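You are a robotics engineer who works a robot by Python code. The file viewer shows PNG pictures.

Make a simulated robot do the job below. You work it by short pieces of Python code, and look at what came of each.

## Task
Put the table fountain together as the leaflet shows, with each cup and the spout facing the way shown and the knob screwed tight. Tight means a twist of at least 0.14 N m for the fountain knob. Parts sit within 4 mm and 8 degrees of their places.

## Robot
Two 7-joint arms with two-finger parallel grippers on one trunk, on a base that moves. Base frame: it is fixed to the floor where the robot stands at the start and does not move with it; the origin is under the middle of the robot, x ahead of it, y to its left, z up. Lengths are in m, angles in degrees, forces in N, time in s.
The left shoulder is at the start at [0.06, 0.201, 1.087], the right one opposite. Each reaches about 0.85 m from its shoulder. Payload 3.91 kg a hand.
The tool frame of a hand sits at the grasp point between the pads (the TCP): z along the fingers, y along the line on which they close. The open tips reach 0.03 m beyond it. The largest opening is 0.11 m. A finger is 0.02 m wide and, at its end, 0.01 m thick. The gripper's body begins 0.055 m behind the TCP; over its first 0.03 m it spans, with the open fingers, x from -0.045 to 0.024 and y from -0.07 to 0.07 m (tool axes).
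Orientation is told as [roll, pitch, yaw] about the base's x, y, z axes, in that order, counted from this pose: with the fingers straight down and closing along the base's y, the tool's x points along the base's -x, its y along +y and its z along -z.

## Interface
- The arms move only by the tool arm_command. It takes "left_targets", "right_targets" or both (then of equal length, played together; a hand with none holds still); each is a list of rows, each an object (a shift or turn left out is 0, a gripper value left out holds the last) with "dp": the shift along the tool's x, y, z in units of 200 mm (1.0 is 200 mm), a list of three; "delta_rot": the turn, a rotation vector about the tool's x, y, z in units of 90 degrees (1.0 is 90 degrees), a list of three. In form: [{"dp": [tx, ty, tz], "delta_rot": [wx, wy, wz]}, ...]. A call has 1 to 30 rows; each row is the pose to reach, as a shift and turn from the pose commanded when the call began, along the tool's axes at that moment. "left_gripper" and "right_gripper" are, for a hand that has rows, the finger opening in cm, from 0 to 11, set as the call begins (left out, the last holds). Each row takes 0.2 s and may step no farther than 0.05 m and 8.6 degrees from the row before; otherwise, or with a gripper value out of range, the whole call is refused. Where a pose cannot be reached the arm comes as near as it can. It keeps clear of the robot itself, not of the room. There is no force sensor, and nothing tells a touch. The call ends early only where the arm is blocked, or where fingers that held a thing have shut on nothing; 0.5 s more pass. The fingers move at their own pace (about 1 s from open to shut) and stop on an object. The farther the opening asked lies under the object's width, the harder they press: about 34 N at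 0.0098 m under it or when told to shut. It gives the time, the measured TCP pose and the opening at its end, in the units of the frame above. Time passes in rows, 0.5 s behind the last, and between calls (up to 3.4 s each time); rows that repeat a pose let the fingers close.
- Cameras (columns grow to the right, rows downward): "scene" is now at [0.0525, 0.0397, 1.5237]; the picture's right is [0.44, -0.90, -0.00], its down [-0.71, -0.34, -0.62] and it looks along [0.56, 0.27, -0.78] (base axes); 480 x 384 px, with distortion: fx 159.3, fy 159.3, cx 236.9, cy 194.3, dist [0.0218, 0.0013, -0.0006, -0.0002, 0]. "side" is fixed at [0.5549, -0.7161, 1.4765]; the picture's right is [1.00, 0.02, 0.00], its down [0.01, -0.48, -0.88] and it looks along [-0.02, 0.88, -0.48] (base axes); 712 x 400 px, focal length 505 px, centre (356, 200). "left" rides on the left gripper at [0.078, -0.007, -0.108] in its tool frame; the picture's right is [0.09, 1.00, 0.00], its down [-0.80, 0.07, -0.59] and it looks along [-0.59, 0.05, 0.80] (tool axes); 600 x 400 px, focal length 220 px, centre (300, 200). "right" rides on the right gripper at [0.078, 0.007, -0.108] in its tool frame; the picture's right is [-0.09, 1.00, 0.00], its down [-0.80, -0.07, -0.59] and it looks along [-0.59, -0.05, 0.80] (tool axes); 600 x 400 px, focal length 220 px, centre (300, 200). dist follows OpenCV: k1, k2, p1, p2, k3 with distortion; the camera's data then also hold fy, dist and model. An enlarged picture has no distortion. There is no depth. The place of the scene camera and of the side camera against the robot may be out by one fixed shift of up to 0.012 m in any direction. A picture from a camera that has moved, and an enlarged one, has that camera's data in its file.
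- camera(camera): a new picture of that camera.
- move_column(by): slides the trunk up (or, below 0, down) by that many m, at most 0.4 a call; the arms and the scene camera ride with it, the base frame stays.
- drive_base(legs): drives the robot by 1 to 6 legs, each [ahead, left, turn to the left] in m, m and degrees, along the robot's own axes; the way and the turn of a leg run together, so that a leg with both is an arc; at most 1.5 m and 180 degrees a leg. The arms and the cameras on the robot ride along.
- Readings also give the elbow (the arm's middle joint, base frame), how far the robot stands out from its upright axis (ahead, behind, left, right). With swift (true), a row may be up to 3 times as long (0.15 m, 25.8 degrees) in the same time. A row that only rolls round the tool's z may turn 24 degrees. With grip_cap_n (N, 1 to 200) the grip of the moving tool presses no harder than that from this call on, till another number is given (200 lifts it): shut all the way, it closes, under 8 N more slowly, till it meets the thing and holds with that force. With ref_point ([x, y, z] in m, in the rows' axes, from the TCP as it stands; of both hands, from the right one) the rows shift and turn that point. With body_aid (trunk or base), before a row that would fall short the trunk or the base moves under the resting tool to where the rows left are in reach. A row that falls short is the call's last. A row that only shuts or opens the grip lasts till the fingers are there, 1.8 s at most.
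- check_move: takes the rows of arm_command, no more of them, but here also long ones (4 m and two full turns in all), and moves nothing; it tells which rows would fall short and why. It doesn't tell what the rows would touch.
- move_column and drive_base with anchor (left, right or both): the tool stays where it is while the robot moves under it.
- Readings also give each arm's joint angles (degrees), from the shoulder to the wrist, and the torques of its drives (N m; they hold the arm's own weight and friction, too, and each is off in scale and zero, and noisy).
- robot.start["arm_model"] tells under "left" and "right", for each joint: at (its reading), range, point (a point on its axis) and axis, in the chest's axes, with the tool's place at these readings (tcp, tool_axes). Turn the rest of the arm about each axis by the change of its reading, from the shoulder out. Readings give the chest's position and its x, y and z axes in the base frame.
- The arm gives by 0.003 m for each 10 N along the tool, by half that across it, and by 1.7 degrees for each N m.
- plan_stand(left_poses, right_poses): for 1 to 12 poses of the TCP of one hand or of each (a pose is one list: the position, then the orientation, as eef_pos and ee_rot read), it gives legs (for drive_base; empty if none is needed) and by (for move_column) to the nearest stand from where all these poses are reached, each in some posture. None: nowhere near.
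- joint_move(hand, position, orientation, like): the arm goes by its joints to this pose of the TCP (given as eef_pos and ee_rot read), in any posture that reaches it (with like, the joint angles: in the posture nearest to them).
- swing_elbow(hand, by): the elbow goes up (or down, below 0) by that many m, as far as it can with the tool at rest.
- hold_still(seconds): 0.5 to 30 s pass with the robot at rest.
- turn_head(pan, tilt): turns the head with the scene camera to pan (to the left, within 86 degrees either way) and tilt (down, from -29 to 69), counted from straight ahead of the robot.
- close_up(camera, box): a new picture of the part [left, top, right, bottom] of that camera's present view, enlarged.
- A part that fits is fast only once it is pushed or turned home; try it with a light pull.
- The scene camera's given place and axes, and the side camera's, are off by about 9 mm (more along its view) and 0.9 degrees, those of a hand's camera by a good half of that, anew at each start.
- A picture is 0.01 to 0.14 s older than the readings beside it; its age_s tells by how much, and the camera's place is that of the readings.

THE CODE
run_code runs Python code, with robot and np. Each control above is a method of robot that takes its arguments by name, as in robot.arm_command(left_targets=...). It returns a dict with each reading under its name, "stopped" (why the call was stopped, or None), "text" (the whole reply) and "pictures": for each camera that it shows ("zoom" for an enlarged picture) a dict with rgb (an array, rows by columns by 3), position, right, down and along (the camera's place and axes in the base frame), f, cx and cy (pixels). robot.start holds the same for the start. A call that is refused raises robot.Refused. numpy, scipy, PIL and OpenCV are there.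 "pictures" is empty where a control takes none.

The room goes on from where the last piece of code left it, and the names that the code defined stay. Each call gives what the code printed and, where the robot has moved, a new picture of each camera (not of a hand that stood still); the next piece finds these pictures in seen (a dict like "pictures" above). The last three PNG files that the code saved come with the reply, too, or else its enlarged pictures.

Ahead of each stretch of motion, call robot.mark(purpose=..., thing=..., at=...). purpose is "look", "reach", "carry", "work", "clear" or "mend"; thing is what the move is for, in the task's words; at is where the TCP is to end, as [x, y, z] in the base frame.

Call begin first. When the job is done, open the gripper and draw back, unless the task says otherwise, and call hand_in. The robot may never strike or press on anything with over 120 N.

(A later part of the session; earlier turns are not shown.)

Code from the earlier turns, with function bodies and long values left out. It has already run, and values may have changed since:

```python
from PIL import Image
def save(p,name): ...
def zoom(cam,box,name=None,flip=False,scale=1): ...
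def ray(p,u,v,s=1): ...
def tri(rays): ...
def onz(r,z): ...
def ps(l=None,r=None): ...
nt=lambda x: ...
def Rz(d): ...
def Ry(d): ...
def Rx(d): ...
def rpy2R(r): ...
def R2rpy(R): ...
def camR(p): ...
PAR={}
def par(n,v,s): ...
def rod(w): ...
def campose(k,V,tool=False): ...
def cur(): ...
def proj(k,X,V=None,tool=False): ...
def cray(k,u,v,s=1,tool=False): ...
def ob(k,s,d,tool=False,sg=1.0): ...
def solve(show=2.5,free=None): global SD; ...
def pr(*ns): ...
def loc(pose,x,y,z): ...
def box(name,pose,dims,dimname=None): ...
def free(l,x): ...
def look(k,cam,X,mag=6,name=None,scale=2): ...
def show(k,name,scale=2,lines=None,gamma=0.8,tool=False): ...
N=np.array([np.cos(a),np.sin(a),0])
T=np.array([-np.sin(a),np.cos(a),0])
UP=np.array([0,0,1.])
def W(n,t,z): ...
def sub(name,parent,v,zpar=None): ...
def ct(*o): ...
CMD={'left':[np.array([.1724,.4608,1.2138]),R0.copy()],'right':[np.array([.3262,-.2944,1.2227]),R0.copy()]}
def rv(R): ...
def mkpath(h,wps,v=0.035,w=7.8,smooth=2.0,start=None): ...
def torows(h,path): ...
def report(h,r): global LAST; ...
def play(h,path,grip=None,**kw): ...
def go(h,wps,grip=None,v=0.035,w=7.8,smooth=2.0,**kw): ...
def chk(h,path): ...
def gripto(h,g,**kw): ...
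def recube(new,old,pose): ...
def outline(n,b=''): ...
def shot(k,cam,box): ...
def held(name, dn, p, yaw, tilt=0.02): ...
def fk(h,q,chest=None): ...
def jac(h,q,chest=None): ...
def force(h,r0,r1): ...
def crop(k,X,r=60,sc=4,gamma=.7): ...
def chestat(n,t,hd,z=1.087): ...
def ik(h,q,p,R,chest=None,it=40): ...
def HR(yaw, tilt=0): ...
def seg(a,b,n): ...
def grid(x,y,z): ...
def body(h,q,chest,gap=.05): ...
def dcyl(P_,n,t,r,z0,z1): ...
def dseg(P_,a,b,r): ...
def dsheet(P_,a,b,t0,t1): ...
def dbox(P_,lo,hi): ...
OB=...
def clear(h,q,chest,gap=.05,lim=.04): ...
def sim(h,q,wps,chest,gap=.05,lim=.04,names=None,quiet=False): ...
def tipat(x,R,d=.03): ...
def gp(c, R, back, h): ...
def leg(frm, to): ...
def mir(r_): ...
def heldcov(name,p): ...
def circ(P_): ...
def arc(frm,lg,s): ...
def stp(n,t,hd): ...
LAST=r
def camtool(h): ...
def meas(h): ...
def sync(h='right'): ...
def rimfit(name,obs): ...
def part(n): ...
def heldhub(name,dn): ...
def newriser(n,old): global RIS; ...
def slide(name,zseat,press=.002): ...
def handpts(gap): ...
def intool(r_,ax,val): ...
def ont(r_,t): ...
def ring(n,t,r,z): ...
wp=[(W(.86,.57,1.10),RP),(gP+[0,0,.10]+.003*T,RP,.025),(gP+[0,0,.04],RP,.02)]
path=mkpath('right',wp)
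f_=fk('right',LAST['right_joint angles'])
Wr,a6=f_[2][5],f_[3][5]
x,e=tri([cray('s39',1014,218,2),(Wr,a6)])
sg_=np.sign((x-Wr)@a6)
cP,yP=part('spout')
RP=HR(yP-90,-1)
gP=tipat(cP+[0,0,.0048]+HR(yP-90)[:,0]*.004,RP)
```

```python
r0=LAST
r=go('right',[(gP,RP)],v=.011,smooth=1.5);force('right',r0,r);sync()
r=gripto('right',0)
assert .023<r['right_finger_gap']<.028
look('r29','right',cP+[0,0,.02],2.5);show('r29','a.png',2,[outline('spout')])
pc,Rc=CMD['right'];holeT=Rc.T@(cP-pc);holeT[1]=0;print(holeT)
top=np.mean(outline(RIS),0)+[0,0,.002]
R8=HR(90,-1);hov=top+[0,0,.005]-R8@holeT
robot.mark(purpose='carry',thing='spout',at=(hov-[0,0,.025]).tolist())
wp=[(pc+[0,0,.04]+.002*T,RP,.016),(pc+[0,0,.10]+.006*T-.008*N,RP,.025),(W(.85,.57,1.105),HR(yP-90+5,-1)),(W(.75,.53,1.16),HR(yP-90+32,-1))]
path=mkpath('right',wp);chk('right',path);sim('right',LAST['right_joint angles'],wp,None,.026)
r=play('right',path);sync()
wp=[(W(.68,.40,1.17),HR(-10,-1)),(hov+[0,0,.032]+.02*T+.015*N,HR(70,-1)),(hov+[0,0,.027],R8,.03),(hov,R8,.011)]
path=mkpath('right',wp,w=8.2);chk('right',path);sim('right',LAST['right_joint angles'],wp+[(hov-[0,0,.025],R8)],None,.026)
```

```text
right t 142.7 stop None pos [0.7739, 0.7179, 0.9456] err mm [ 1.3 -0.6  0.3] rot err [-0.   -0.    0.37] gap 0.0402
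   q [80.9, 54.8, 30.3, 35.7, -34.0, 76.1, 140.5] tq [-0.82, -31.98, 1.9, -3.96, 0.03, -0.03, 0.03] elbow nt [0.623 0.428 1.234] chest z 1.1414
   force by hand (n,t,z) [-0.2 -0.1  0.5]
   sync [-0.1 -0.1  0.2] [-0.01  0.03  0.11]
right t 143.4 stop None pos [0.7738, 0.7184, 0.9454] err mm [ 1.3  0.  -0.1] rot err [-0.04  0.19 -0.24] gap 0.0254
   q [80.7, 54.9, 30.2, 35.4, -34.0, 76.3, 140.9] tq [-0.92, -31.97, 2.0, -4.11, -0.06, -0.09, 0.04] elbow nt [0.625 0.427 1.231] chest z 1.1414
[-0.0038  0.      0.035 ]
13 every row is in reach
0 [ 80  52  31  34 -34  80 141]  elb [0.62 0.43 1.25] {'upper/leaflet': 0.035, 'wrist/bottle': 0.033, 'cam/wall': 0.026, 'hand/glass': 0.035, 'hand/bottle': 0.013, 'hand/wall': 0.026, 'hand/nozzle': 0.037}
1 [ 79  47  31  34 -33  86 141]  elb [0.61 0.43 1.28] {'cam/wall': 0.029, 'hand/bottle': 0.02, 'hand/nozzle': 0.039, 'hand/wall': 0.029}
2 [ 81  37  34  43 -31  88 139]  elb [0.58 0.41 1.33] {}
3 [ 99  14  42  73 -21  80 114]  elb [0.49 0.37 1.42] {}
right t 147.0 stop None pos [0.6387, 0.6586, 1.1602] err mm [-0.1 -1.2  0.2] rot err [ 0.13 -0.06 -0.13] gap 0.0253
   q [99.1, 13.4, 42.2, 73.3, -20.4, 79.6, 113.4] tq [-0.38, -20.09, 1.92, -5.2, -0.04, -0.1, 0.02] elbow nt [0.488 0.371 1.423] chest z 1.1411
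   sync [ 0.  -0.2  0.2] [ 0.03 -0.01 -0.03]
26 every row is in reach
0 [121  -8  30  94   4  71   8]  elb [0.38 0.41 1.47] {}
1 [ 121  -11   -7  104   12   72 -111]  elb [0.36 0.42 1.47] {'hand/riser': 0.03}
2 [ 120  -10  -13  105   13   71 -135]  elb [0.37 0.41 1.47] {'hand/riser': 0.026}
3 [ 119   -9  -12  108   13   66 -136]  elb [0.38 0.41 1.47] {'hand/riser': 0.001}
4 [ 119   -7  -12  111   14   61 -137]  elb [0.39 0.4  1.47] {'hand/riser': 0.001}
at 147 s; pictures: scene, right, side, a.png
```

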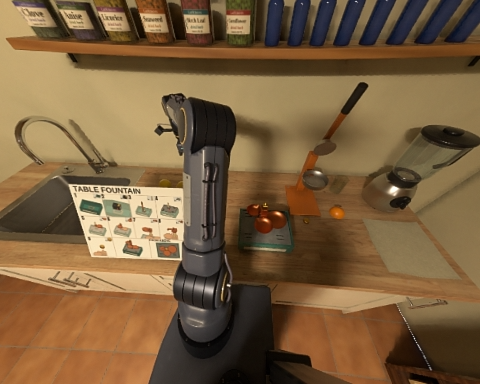

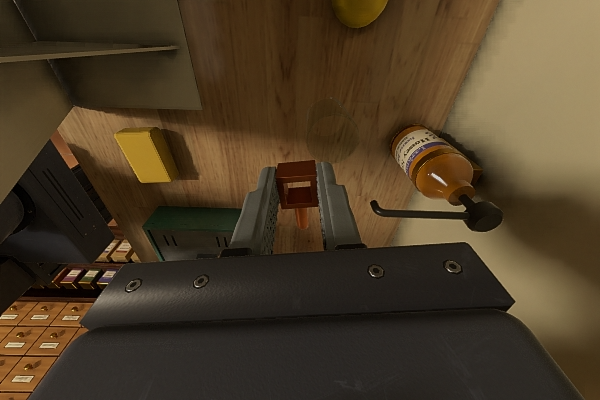

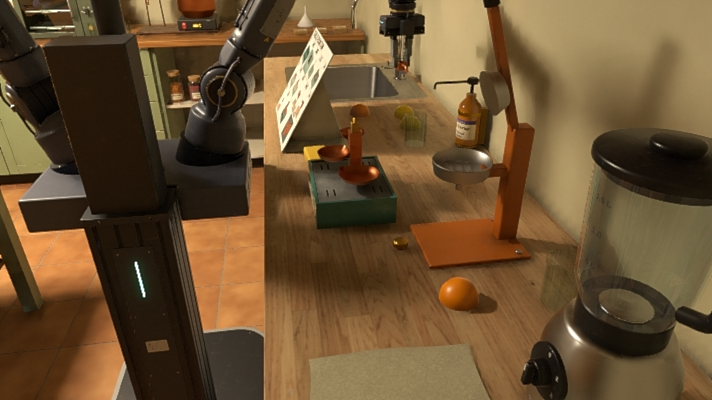

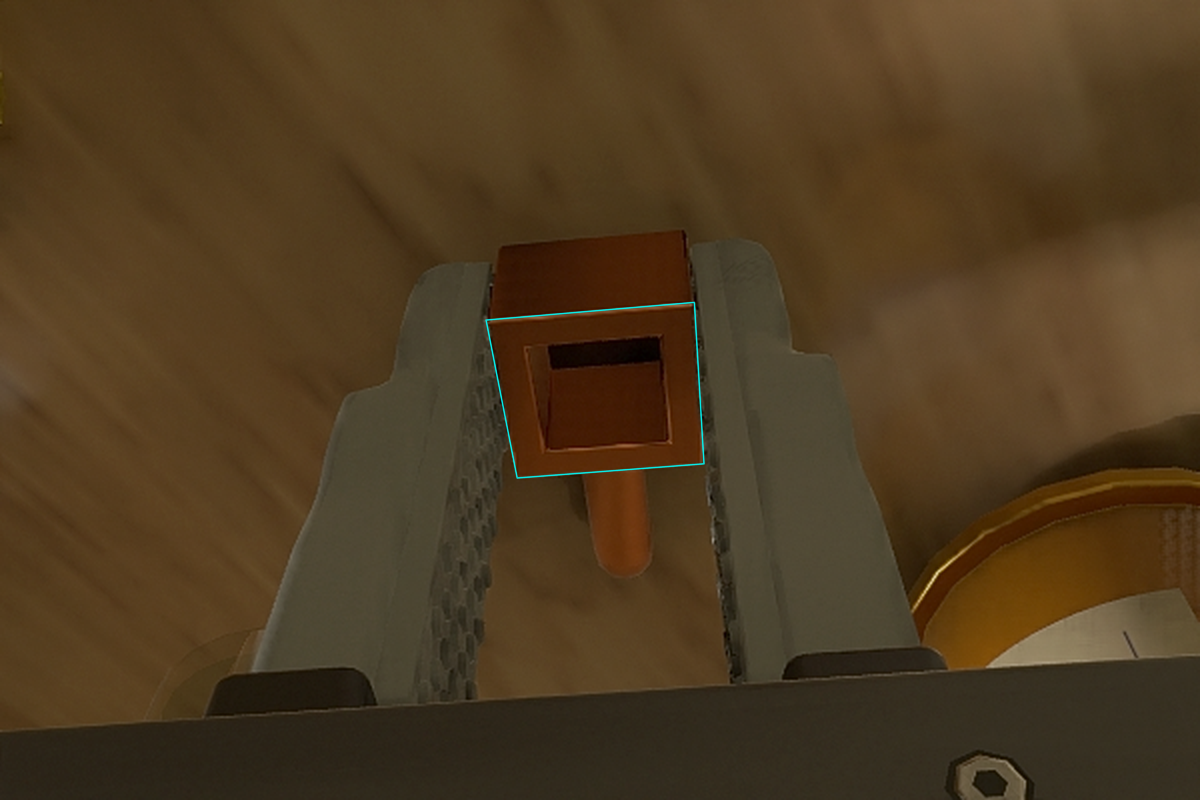

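```python
r=play('right',path);sync()
look('r30','right',top,4,'a.png')
look('s40','side',top,6,'b.png')
look('h30','scene',top-[0,0,.02],6,'c.png',2.5)
```

```text
right t 153.2 stop None pos [0.525, 0.3102, 1.1348] err mm [ 0.1 -2.  -0.7] rot err [ 0.21 -0.06 -0.28] gap 0.0253
   q [102.5, -9.2, -26.9, 108.3, 10.4, 65.4, -132.9] tq [0.96, -12.62, -0.64, -4.77, -0.1, -0.09, 0.08] elbow nt [0.366 0.397 1.472] chest z 1.1417
   sync [-0.2 -0.2 -0.6] [ 0.07 -0.02 -0.03]
at 153 s; pictures: scene, right, side, a.png, b.png, c.png
```

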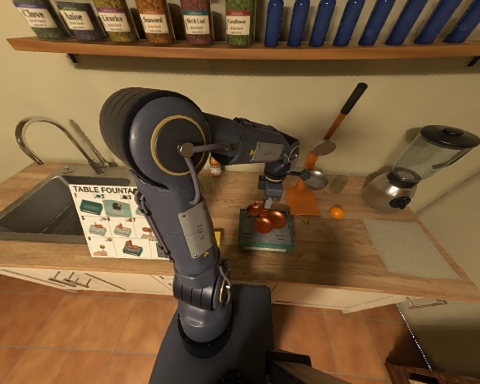

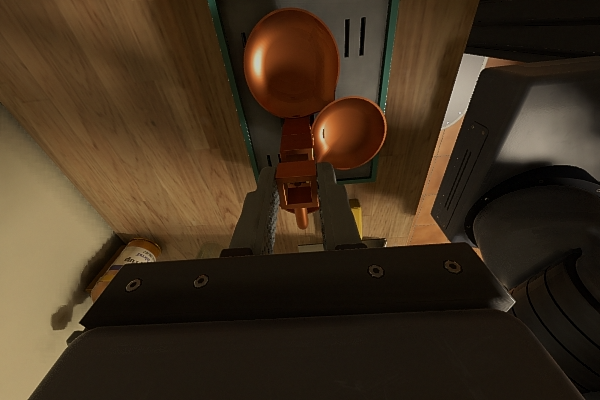

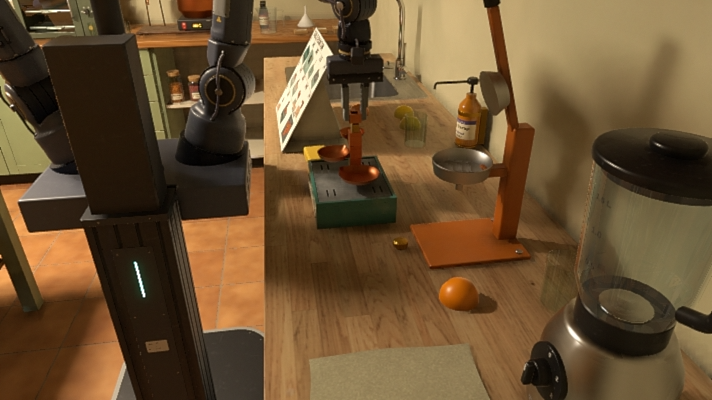

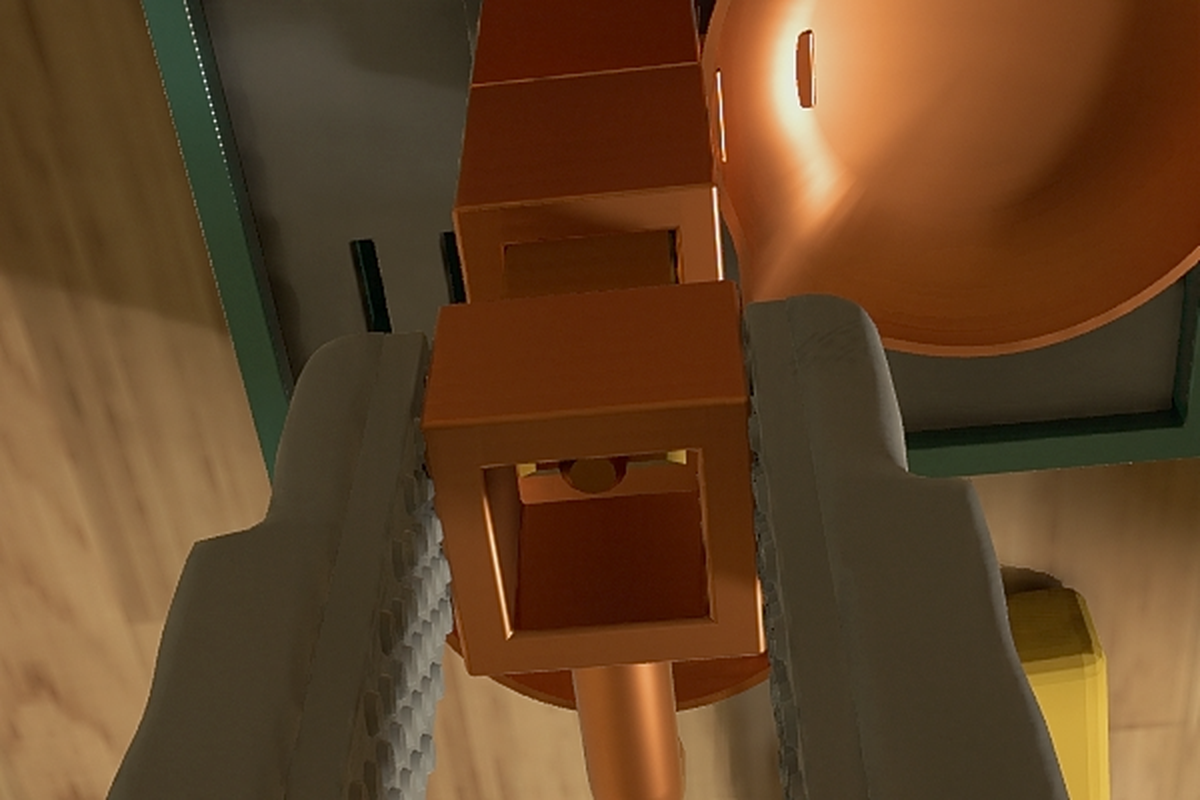

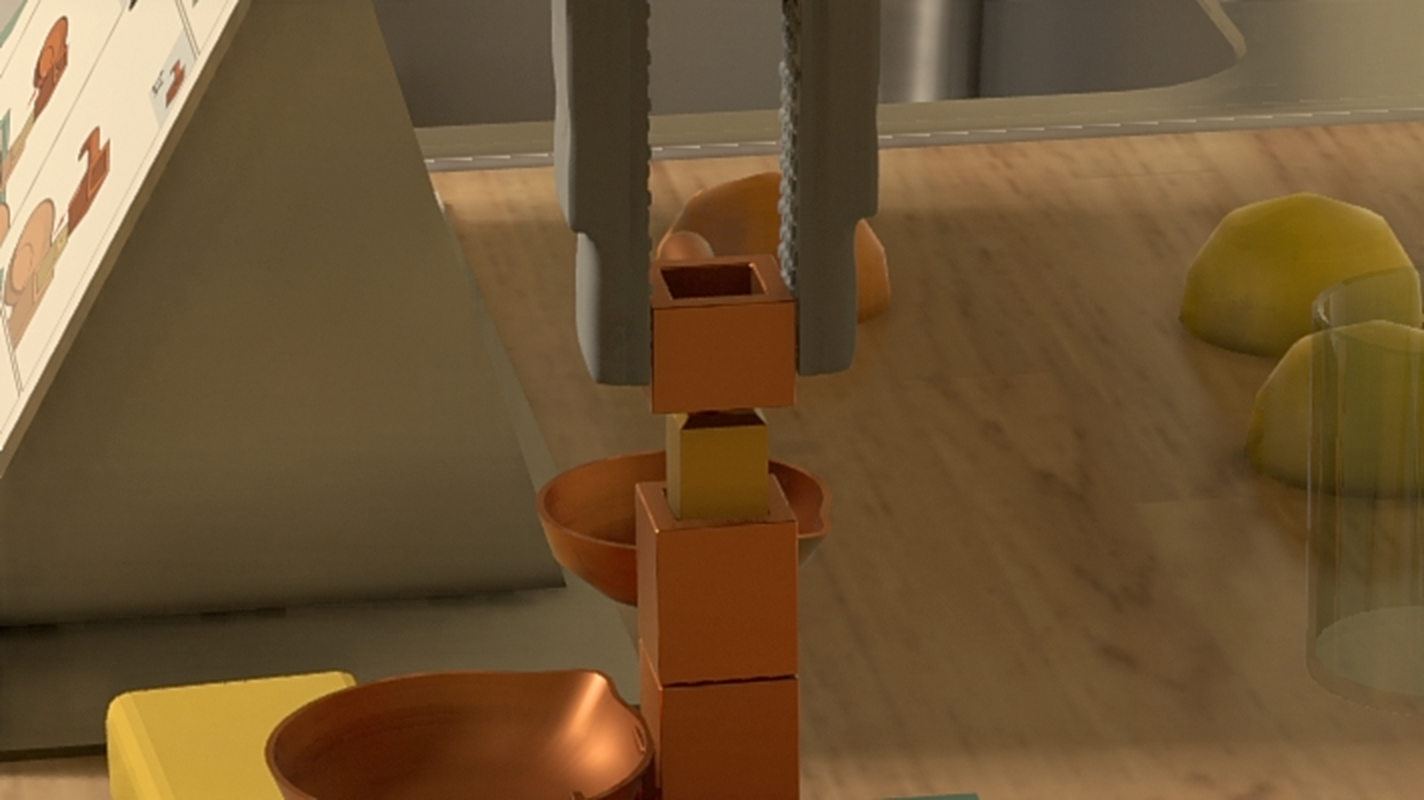

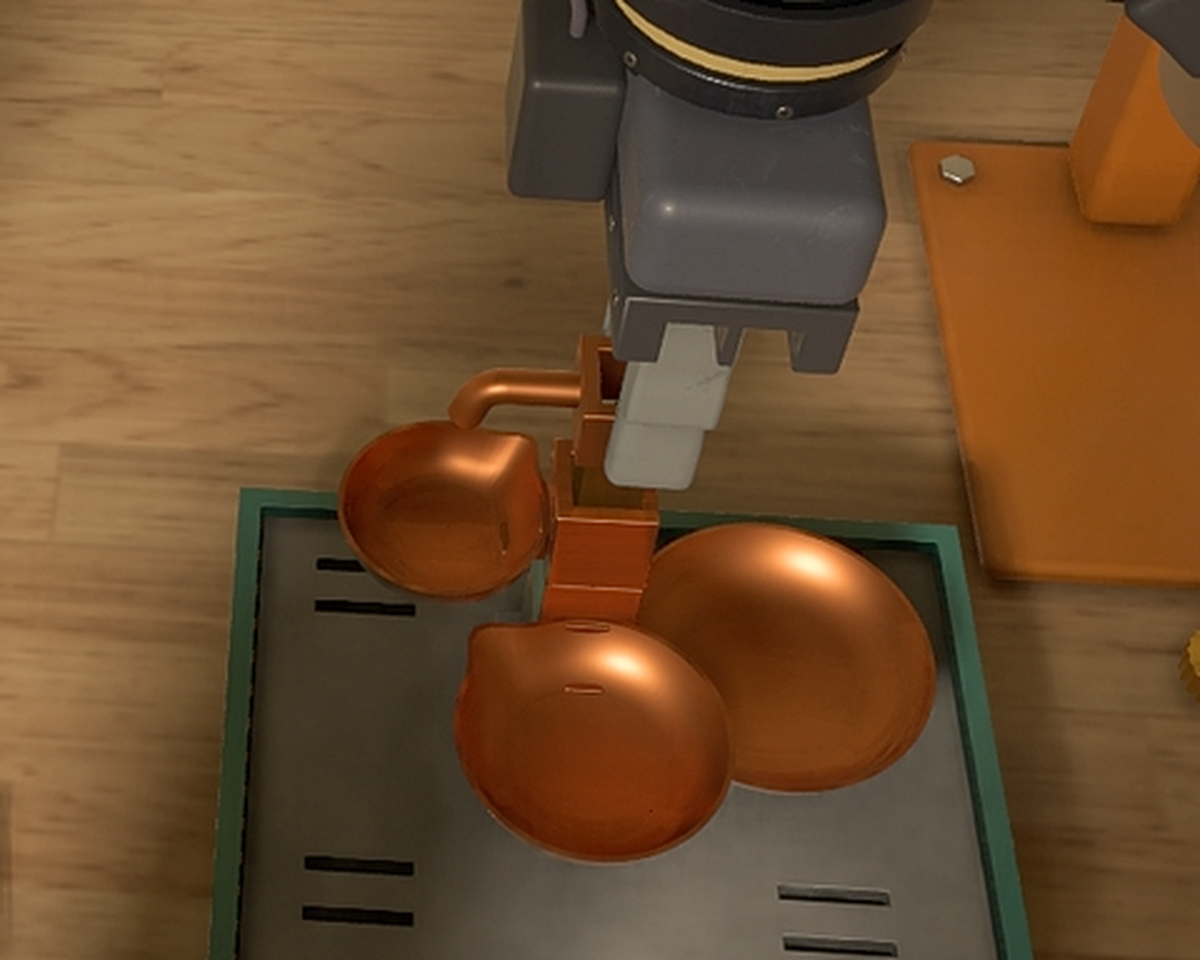

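```python
newriser('r3s','r2s');heldhub('kP','spout_d');held('zS','cupS_d',np.mean(outline('zM'),0),11);PAR['zS'][2][:2]=.001
ob('r26',2,{'r3s_FL':(556,383),'r3s_BL':(644,376),'r3s_BR':(650,462),'r3s_FR':(565,469),'r3s_stud':(600,433),'zS_FL':(536,351),'zS_BL':(663,340),'zS_BR':(671,468),'zS_FR':(548,478),'bas_FL':(222,53)},sg=1.2)
ob('r30',2,{'kP_bBR':(439,307),'kP_bFR':(735,279),'kP_BR':(421,428),'kP_FR':(750,401),'kP_FL':(766,653),'kP_BL':(470,677),'zS_BR':(452,210),'zS_FR':(718,184),'zS_bBR':(470,87),'zS_bFR':(699,63),'r3s_stud':(594,475)},sg=1.4)
ob('s40',2,{'kP_BR':(795,300),'kP_BL':(774,255),'kP_FR':(651,309),'kP_bFR':(652,415),'kP_bBR':(794,406),'r3s_FR':(680,429),'r3s_BR':(768,423),'zS_FL':(635,485),'zS_FR':(657,531),'zS_BR':(798,520),'zS_bBR':(797,675),'zS_bFR':(660,684)})
ob('h30',2.5,{'kP_BL':(582,336),'kP_FL':(583,414),'kP_bFL':(574,466),'zS_FL':(555,518),'zS_FR':(659,523),'zS_BL':(555,439),'bas_BL':(240,488),'bas_BR':(957,526)})
solve();pr('kP','r3s','zS','cham')
home=slide('kP',np.mean(outline('zS'),0)[2]-.0005)
look('r31','right',top,4,'a.png')
look('s41','side',top-[0,0,.04],6,'b.png')
kn=np.array([.6195,.1142,.925])
look('h31','scene',kn,6,'c.png',2.5)
```

```text
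rms 0.504684723788217
kP [ 0.524   0.3162  1.0987 10.4649 -0.0013 -0.0014] +- [0.0003 0.0004 0.0005 0.3466 0.0052 0.0049]
r3s [ 0.5248  0.3184  0.9355 10.5089  0.0073 -0.0005] +- [0.0004 0.0004 0.0003 0.8728 0.0033 0.0028]
zS [ 0.5247  0.3173  1.0465 10.5867 -0.0224 -0.0116] +- [0.0003 0.0004 0.0004 0.439  0.0086 0.0065]
cham [0.0122 0.16   0.171 ] +- [0.0003 0.0009 0.0006]
off [-0.0009 -0.0009  0.0031] yaw -0.04400115415065997
right t 154.7 stop None pos [0.5258, 0.312, 1.112] err mm [ 0.3 -1.   2.5] rot err [ 0.09 -0.22 -0.3 ] gap 0.0253
   q [101.7, -7.1, -27.4, 110.7, 11.9, 61.0, -134.0] tq [0.8, -9.87, -1.09, -3.82, -0.04, 0.0, 0.09] elbow nt [0.38  0.392 1.472] chest z 1.1418
   force by hand (n,t,z) [-0.2 -0.1 -5.2]
above seat 0.0005208824693776481
at 155 s; pictures: scene, right, side, a.png, b.png, c.png
```

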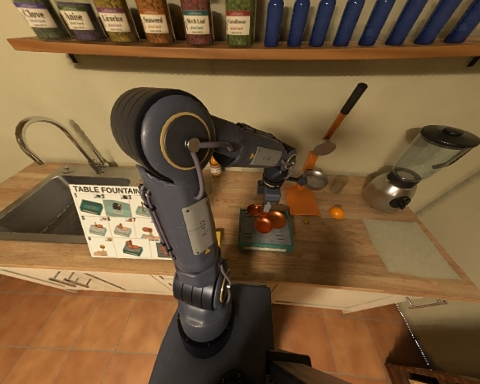

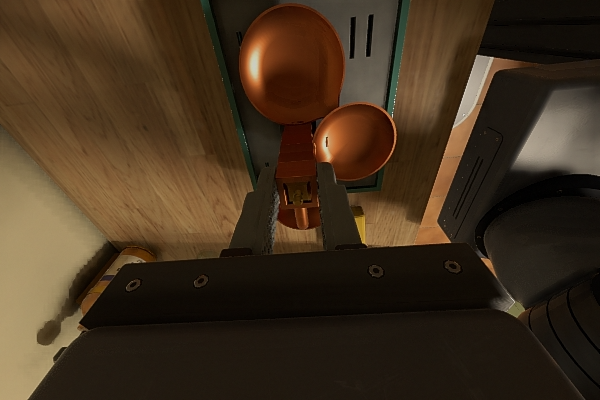

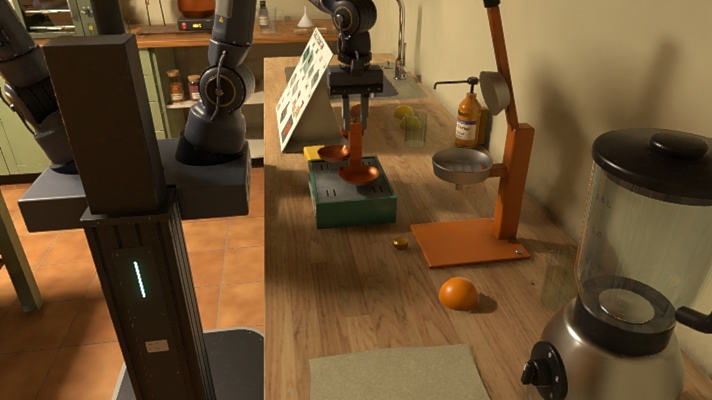

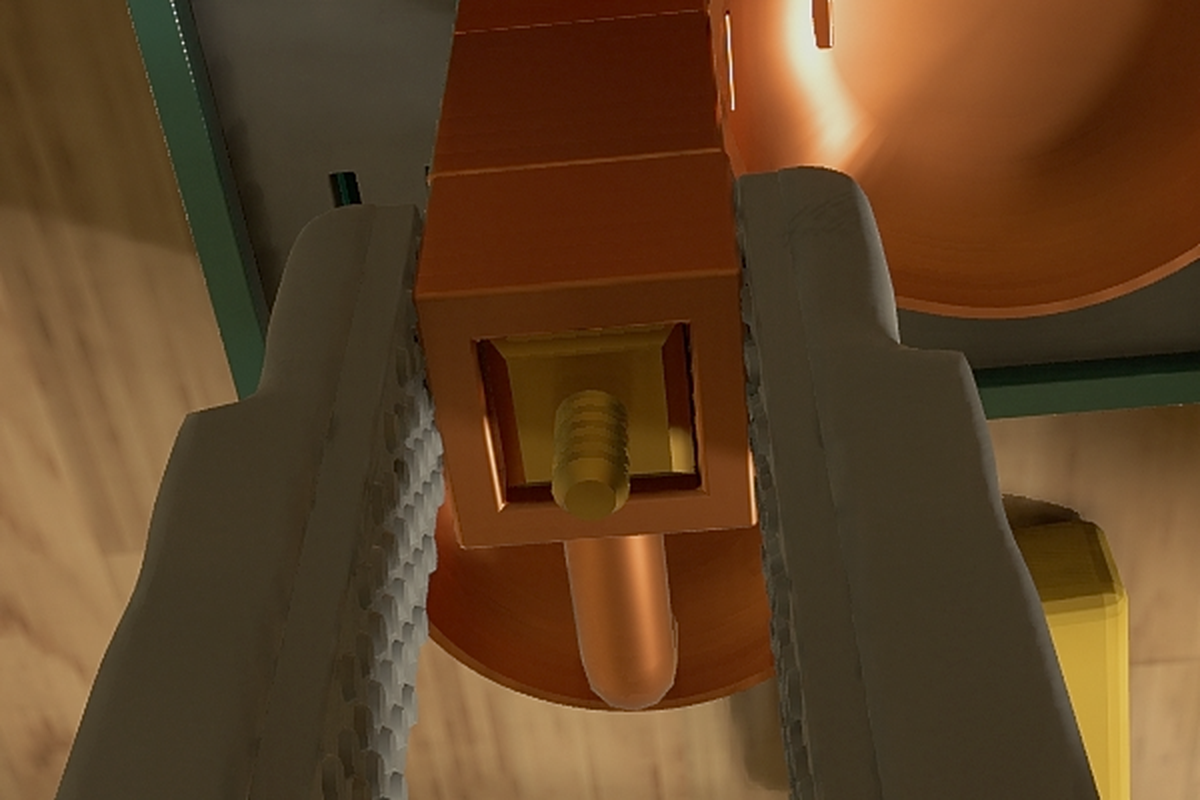

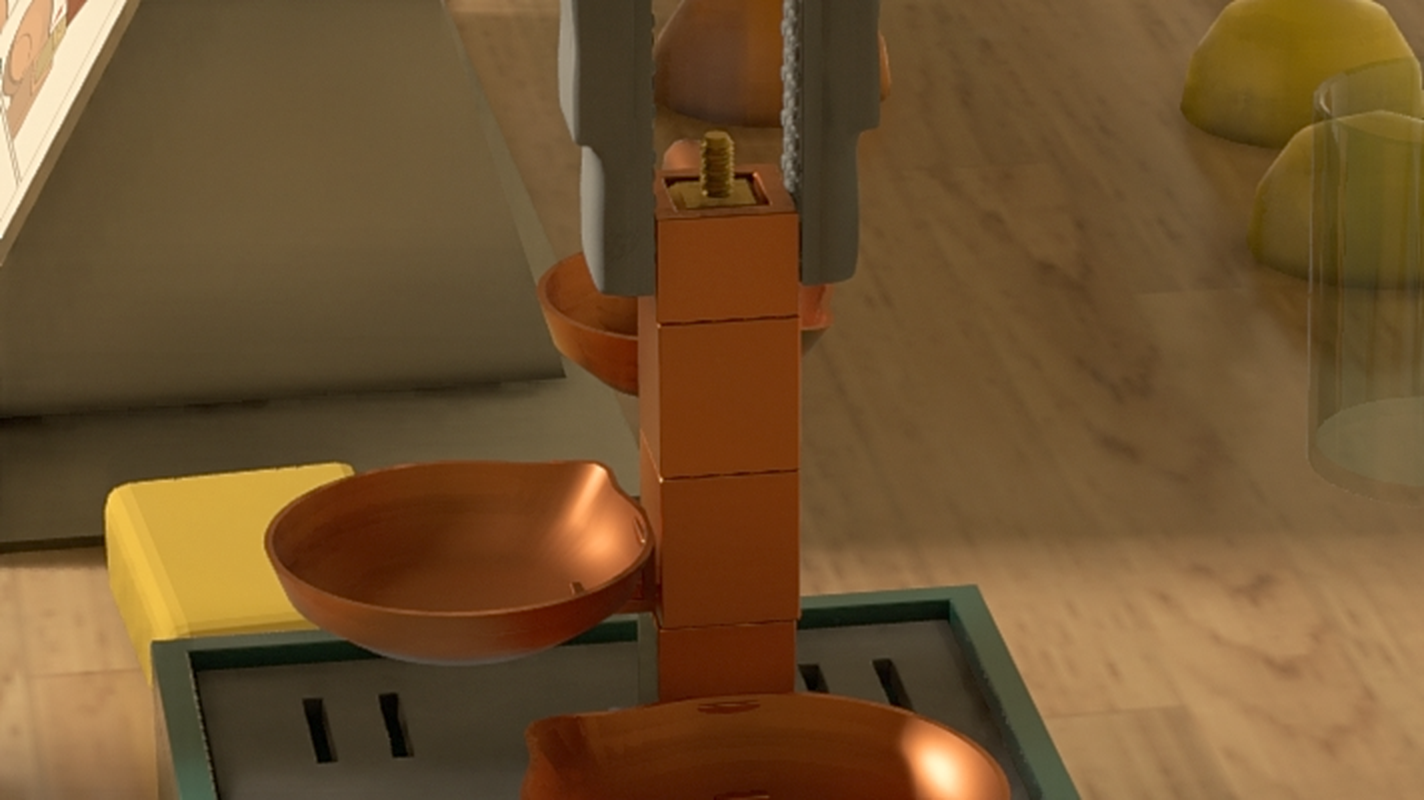

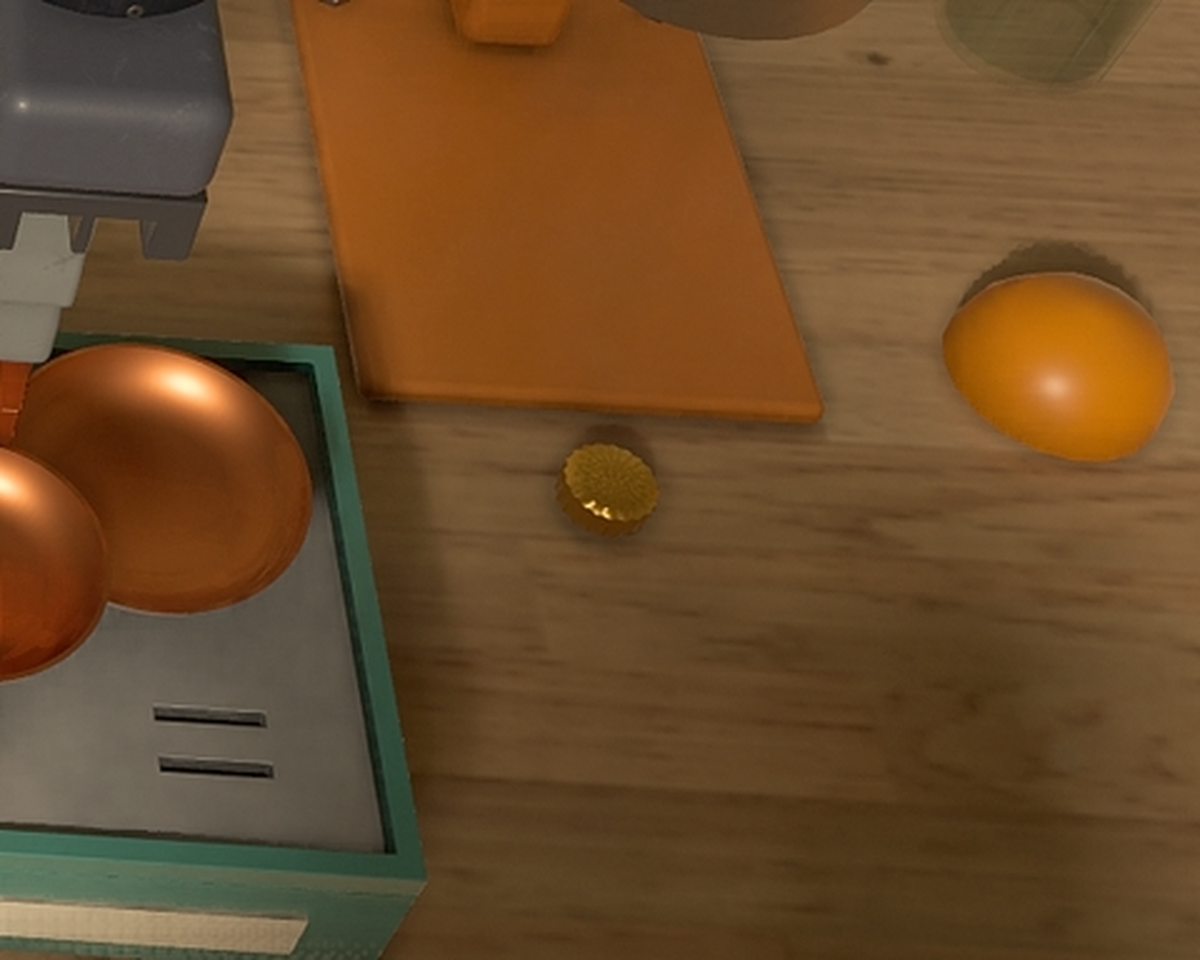

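```python
print(kn)
K0=np.array([0.6195,0.1142,0.922])
look('s42','side',K0,6,'a.png',2)
look('h32','scene',K0,6,'b.png',2.5)
look('r32','right',K0,4,'c.png',2)
print(list(OB))
```

```text
[0.6195 0.1142 0.925 ]
['leaflet', 'glass', 'bottle', 'nozzle', 'lemon', 'press', 'orange', 'blender', 'wall', 'basin', 'shelf', 'riser']
at 155 s; pictures: a.png, b.png, c.png
```

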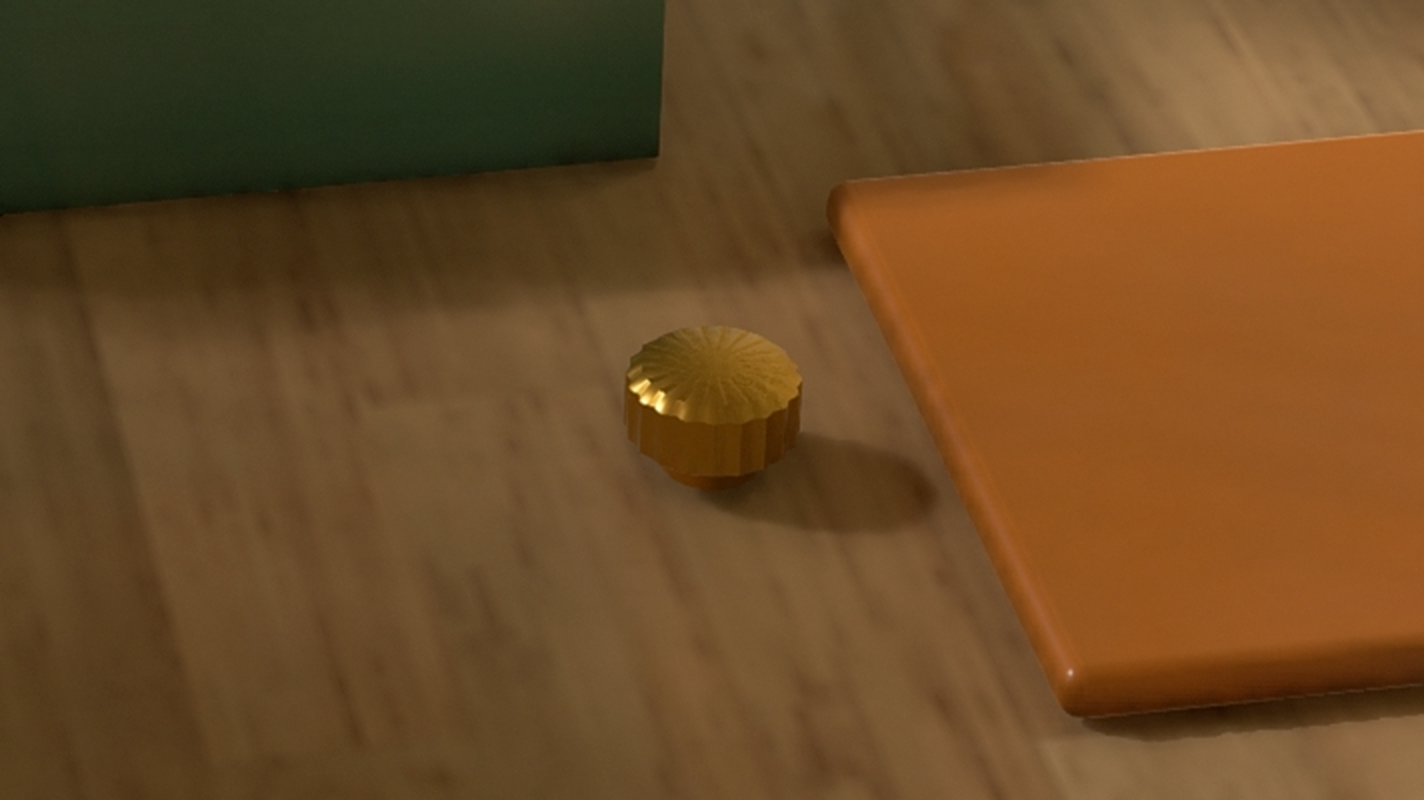

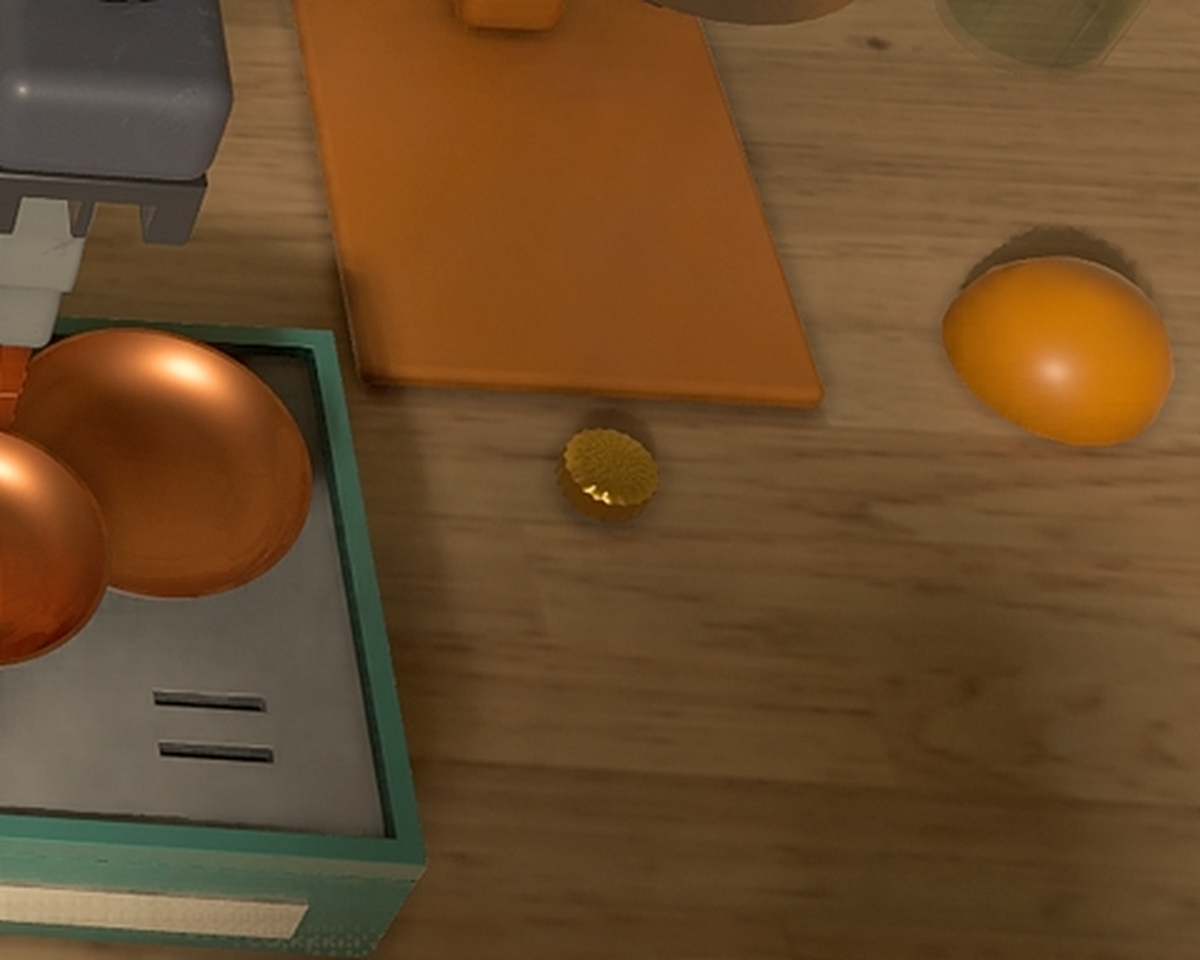

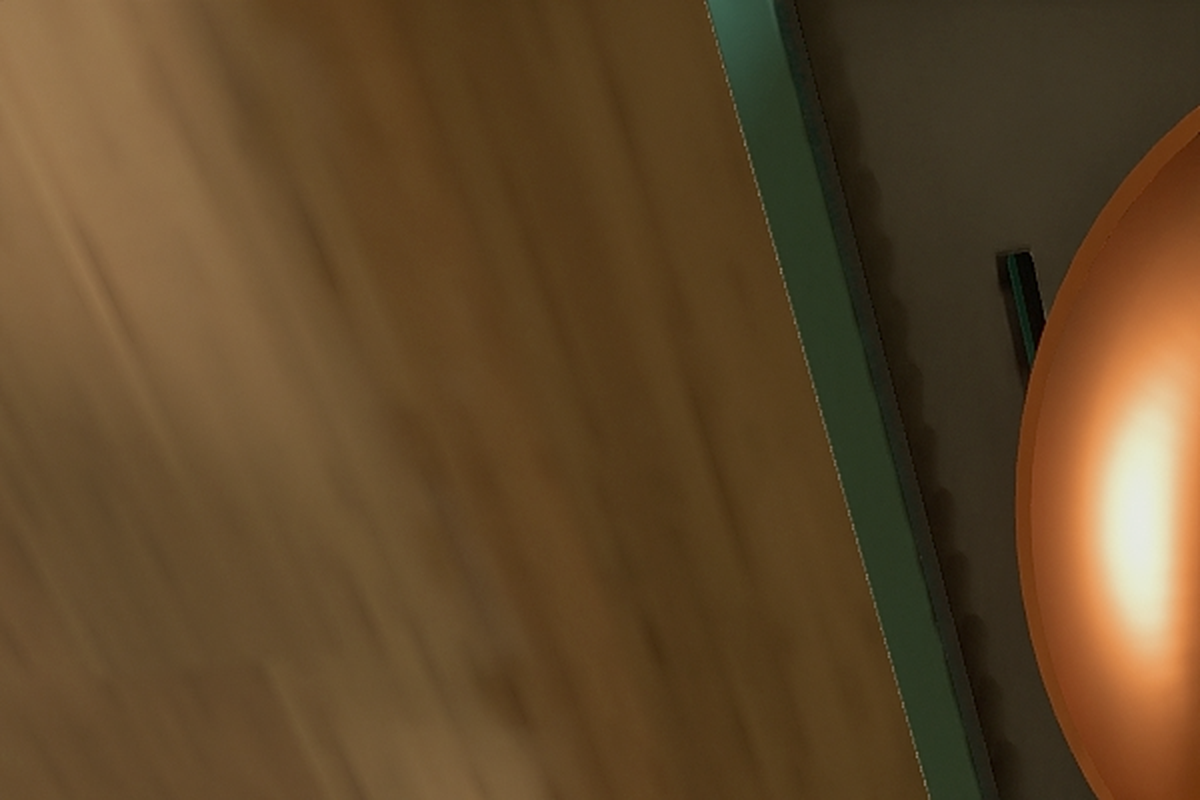

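```python
x,e=ct(('s42',714,355,2),('h32',612,463,2.5));print(x,e,nt(x))
def kmodel(c,z0=0.9107,hc=.008,hb=.0105,r=.014,rc=.008):
    n,t,_=nt(c)
    return [ring(n,t,rc,z0),ring(n,t,r,z0+hc),ring(n,t,r,z0+hc+hb)]
L=kmodel(x)
show('s42','a.png',2,L);show('h32','b.png',2.5,L)
p=robot.camera(camera='side')['pictures']['side'];Image.fromarray(p['rgb']).resize((1424,800),Image.LANCZOS).save('c.png')
```

```text
[0.619  0.1146 0.93  ] [0.0004 0.0004] [ 0.6295 -0.0021  0.93  ]
at 155 s; pictures: a.png, b.png, c.png
```

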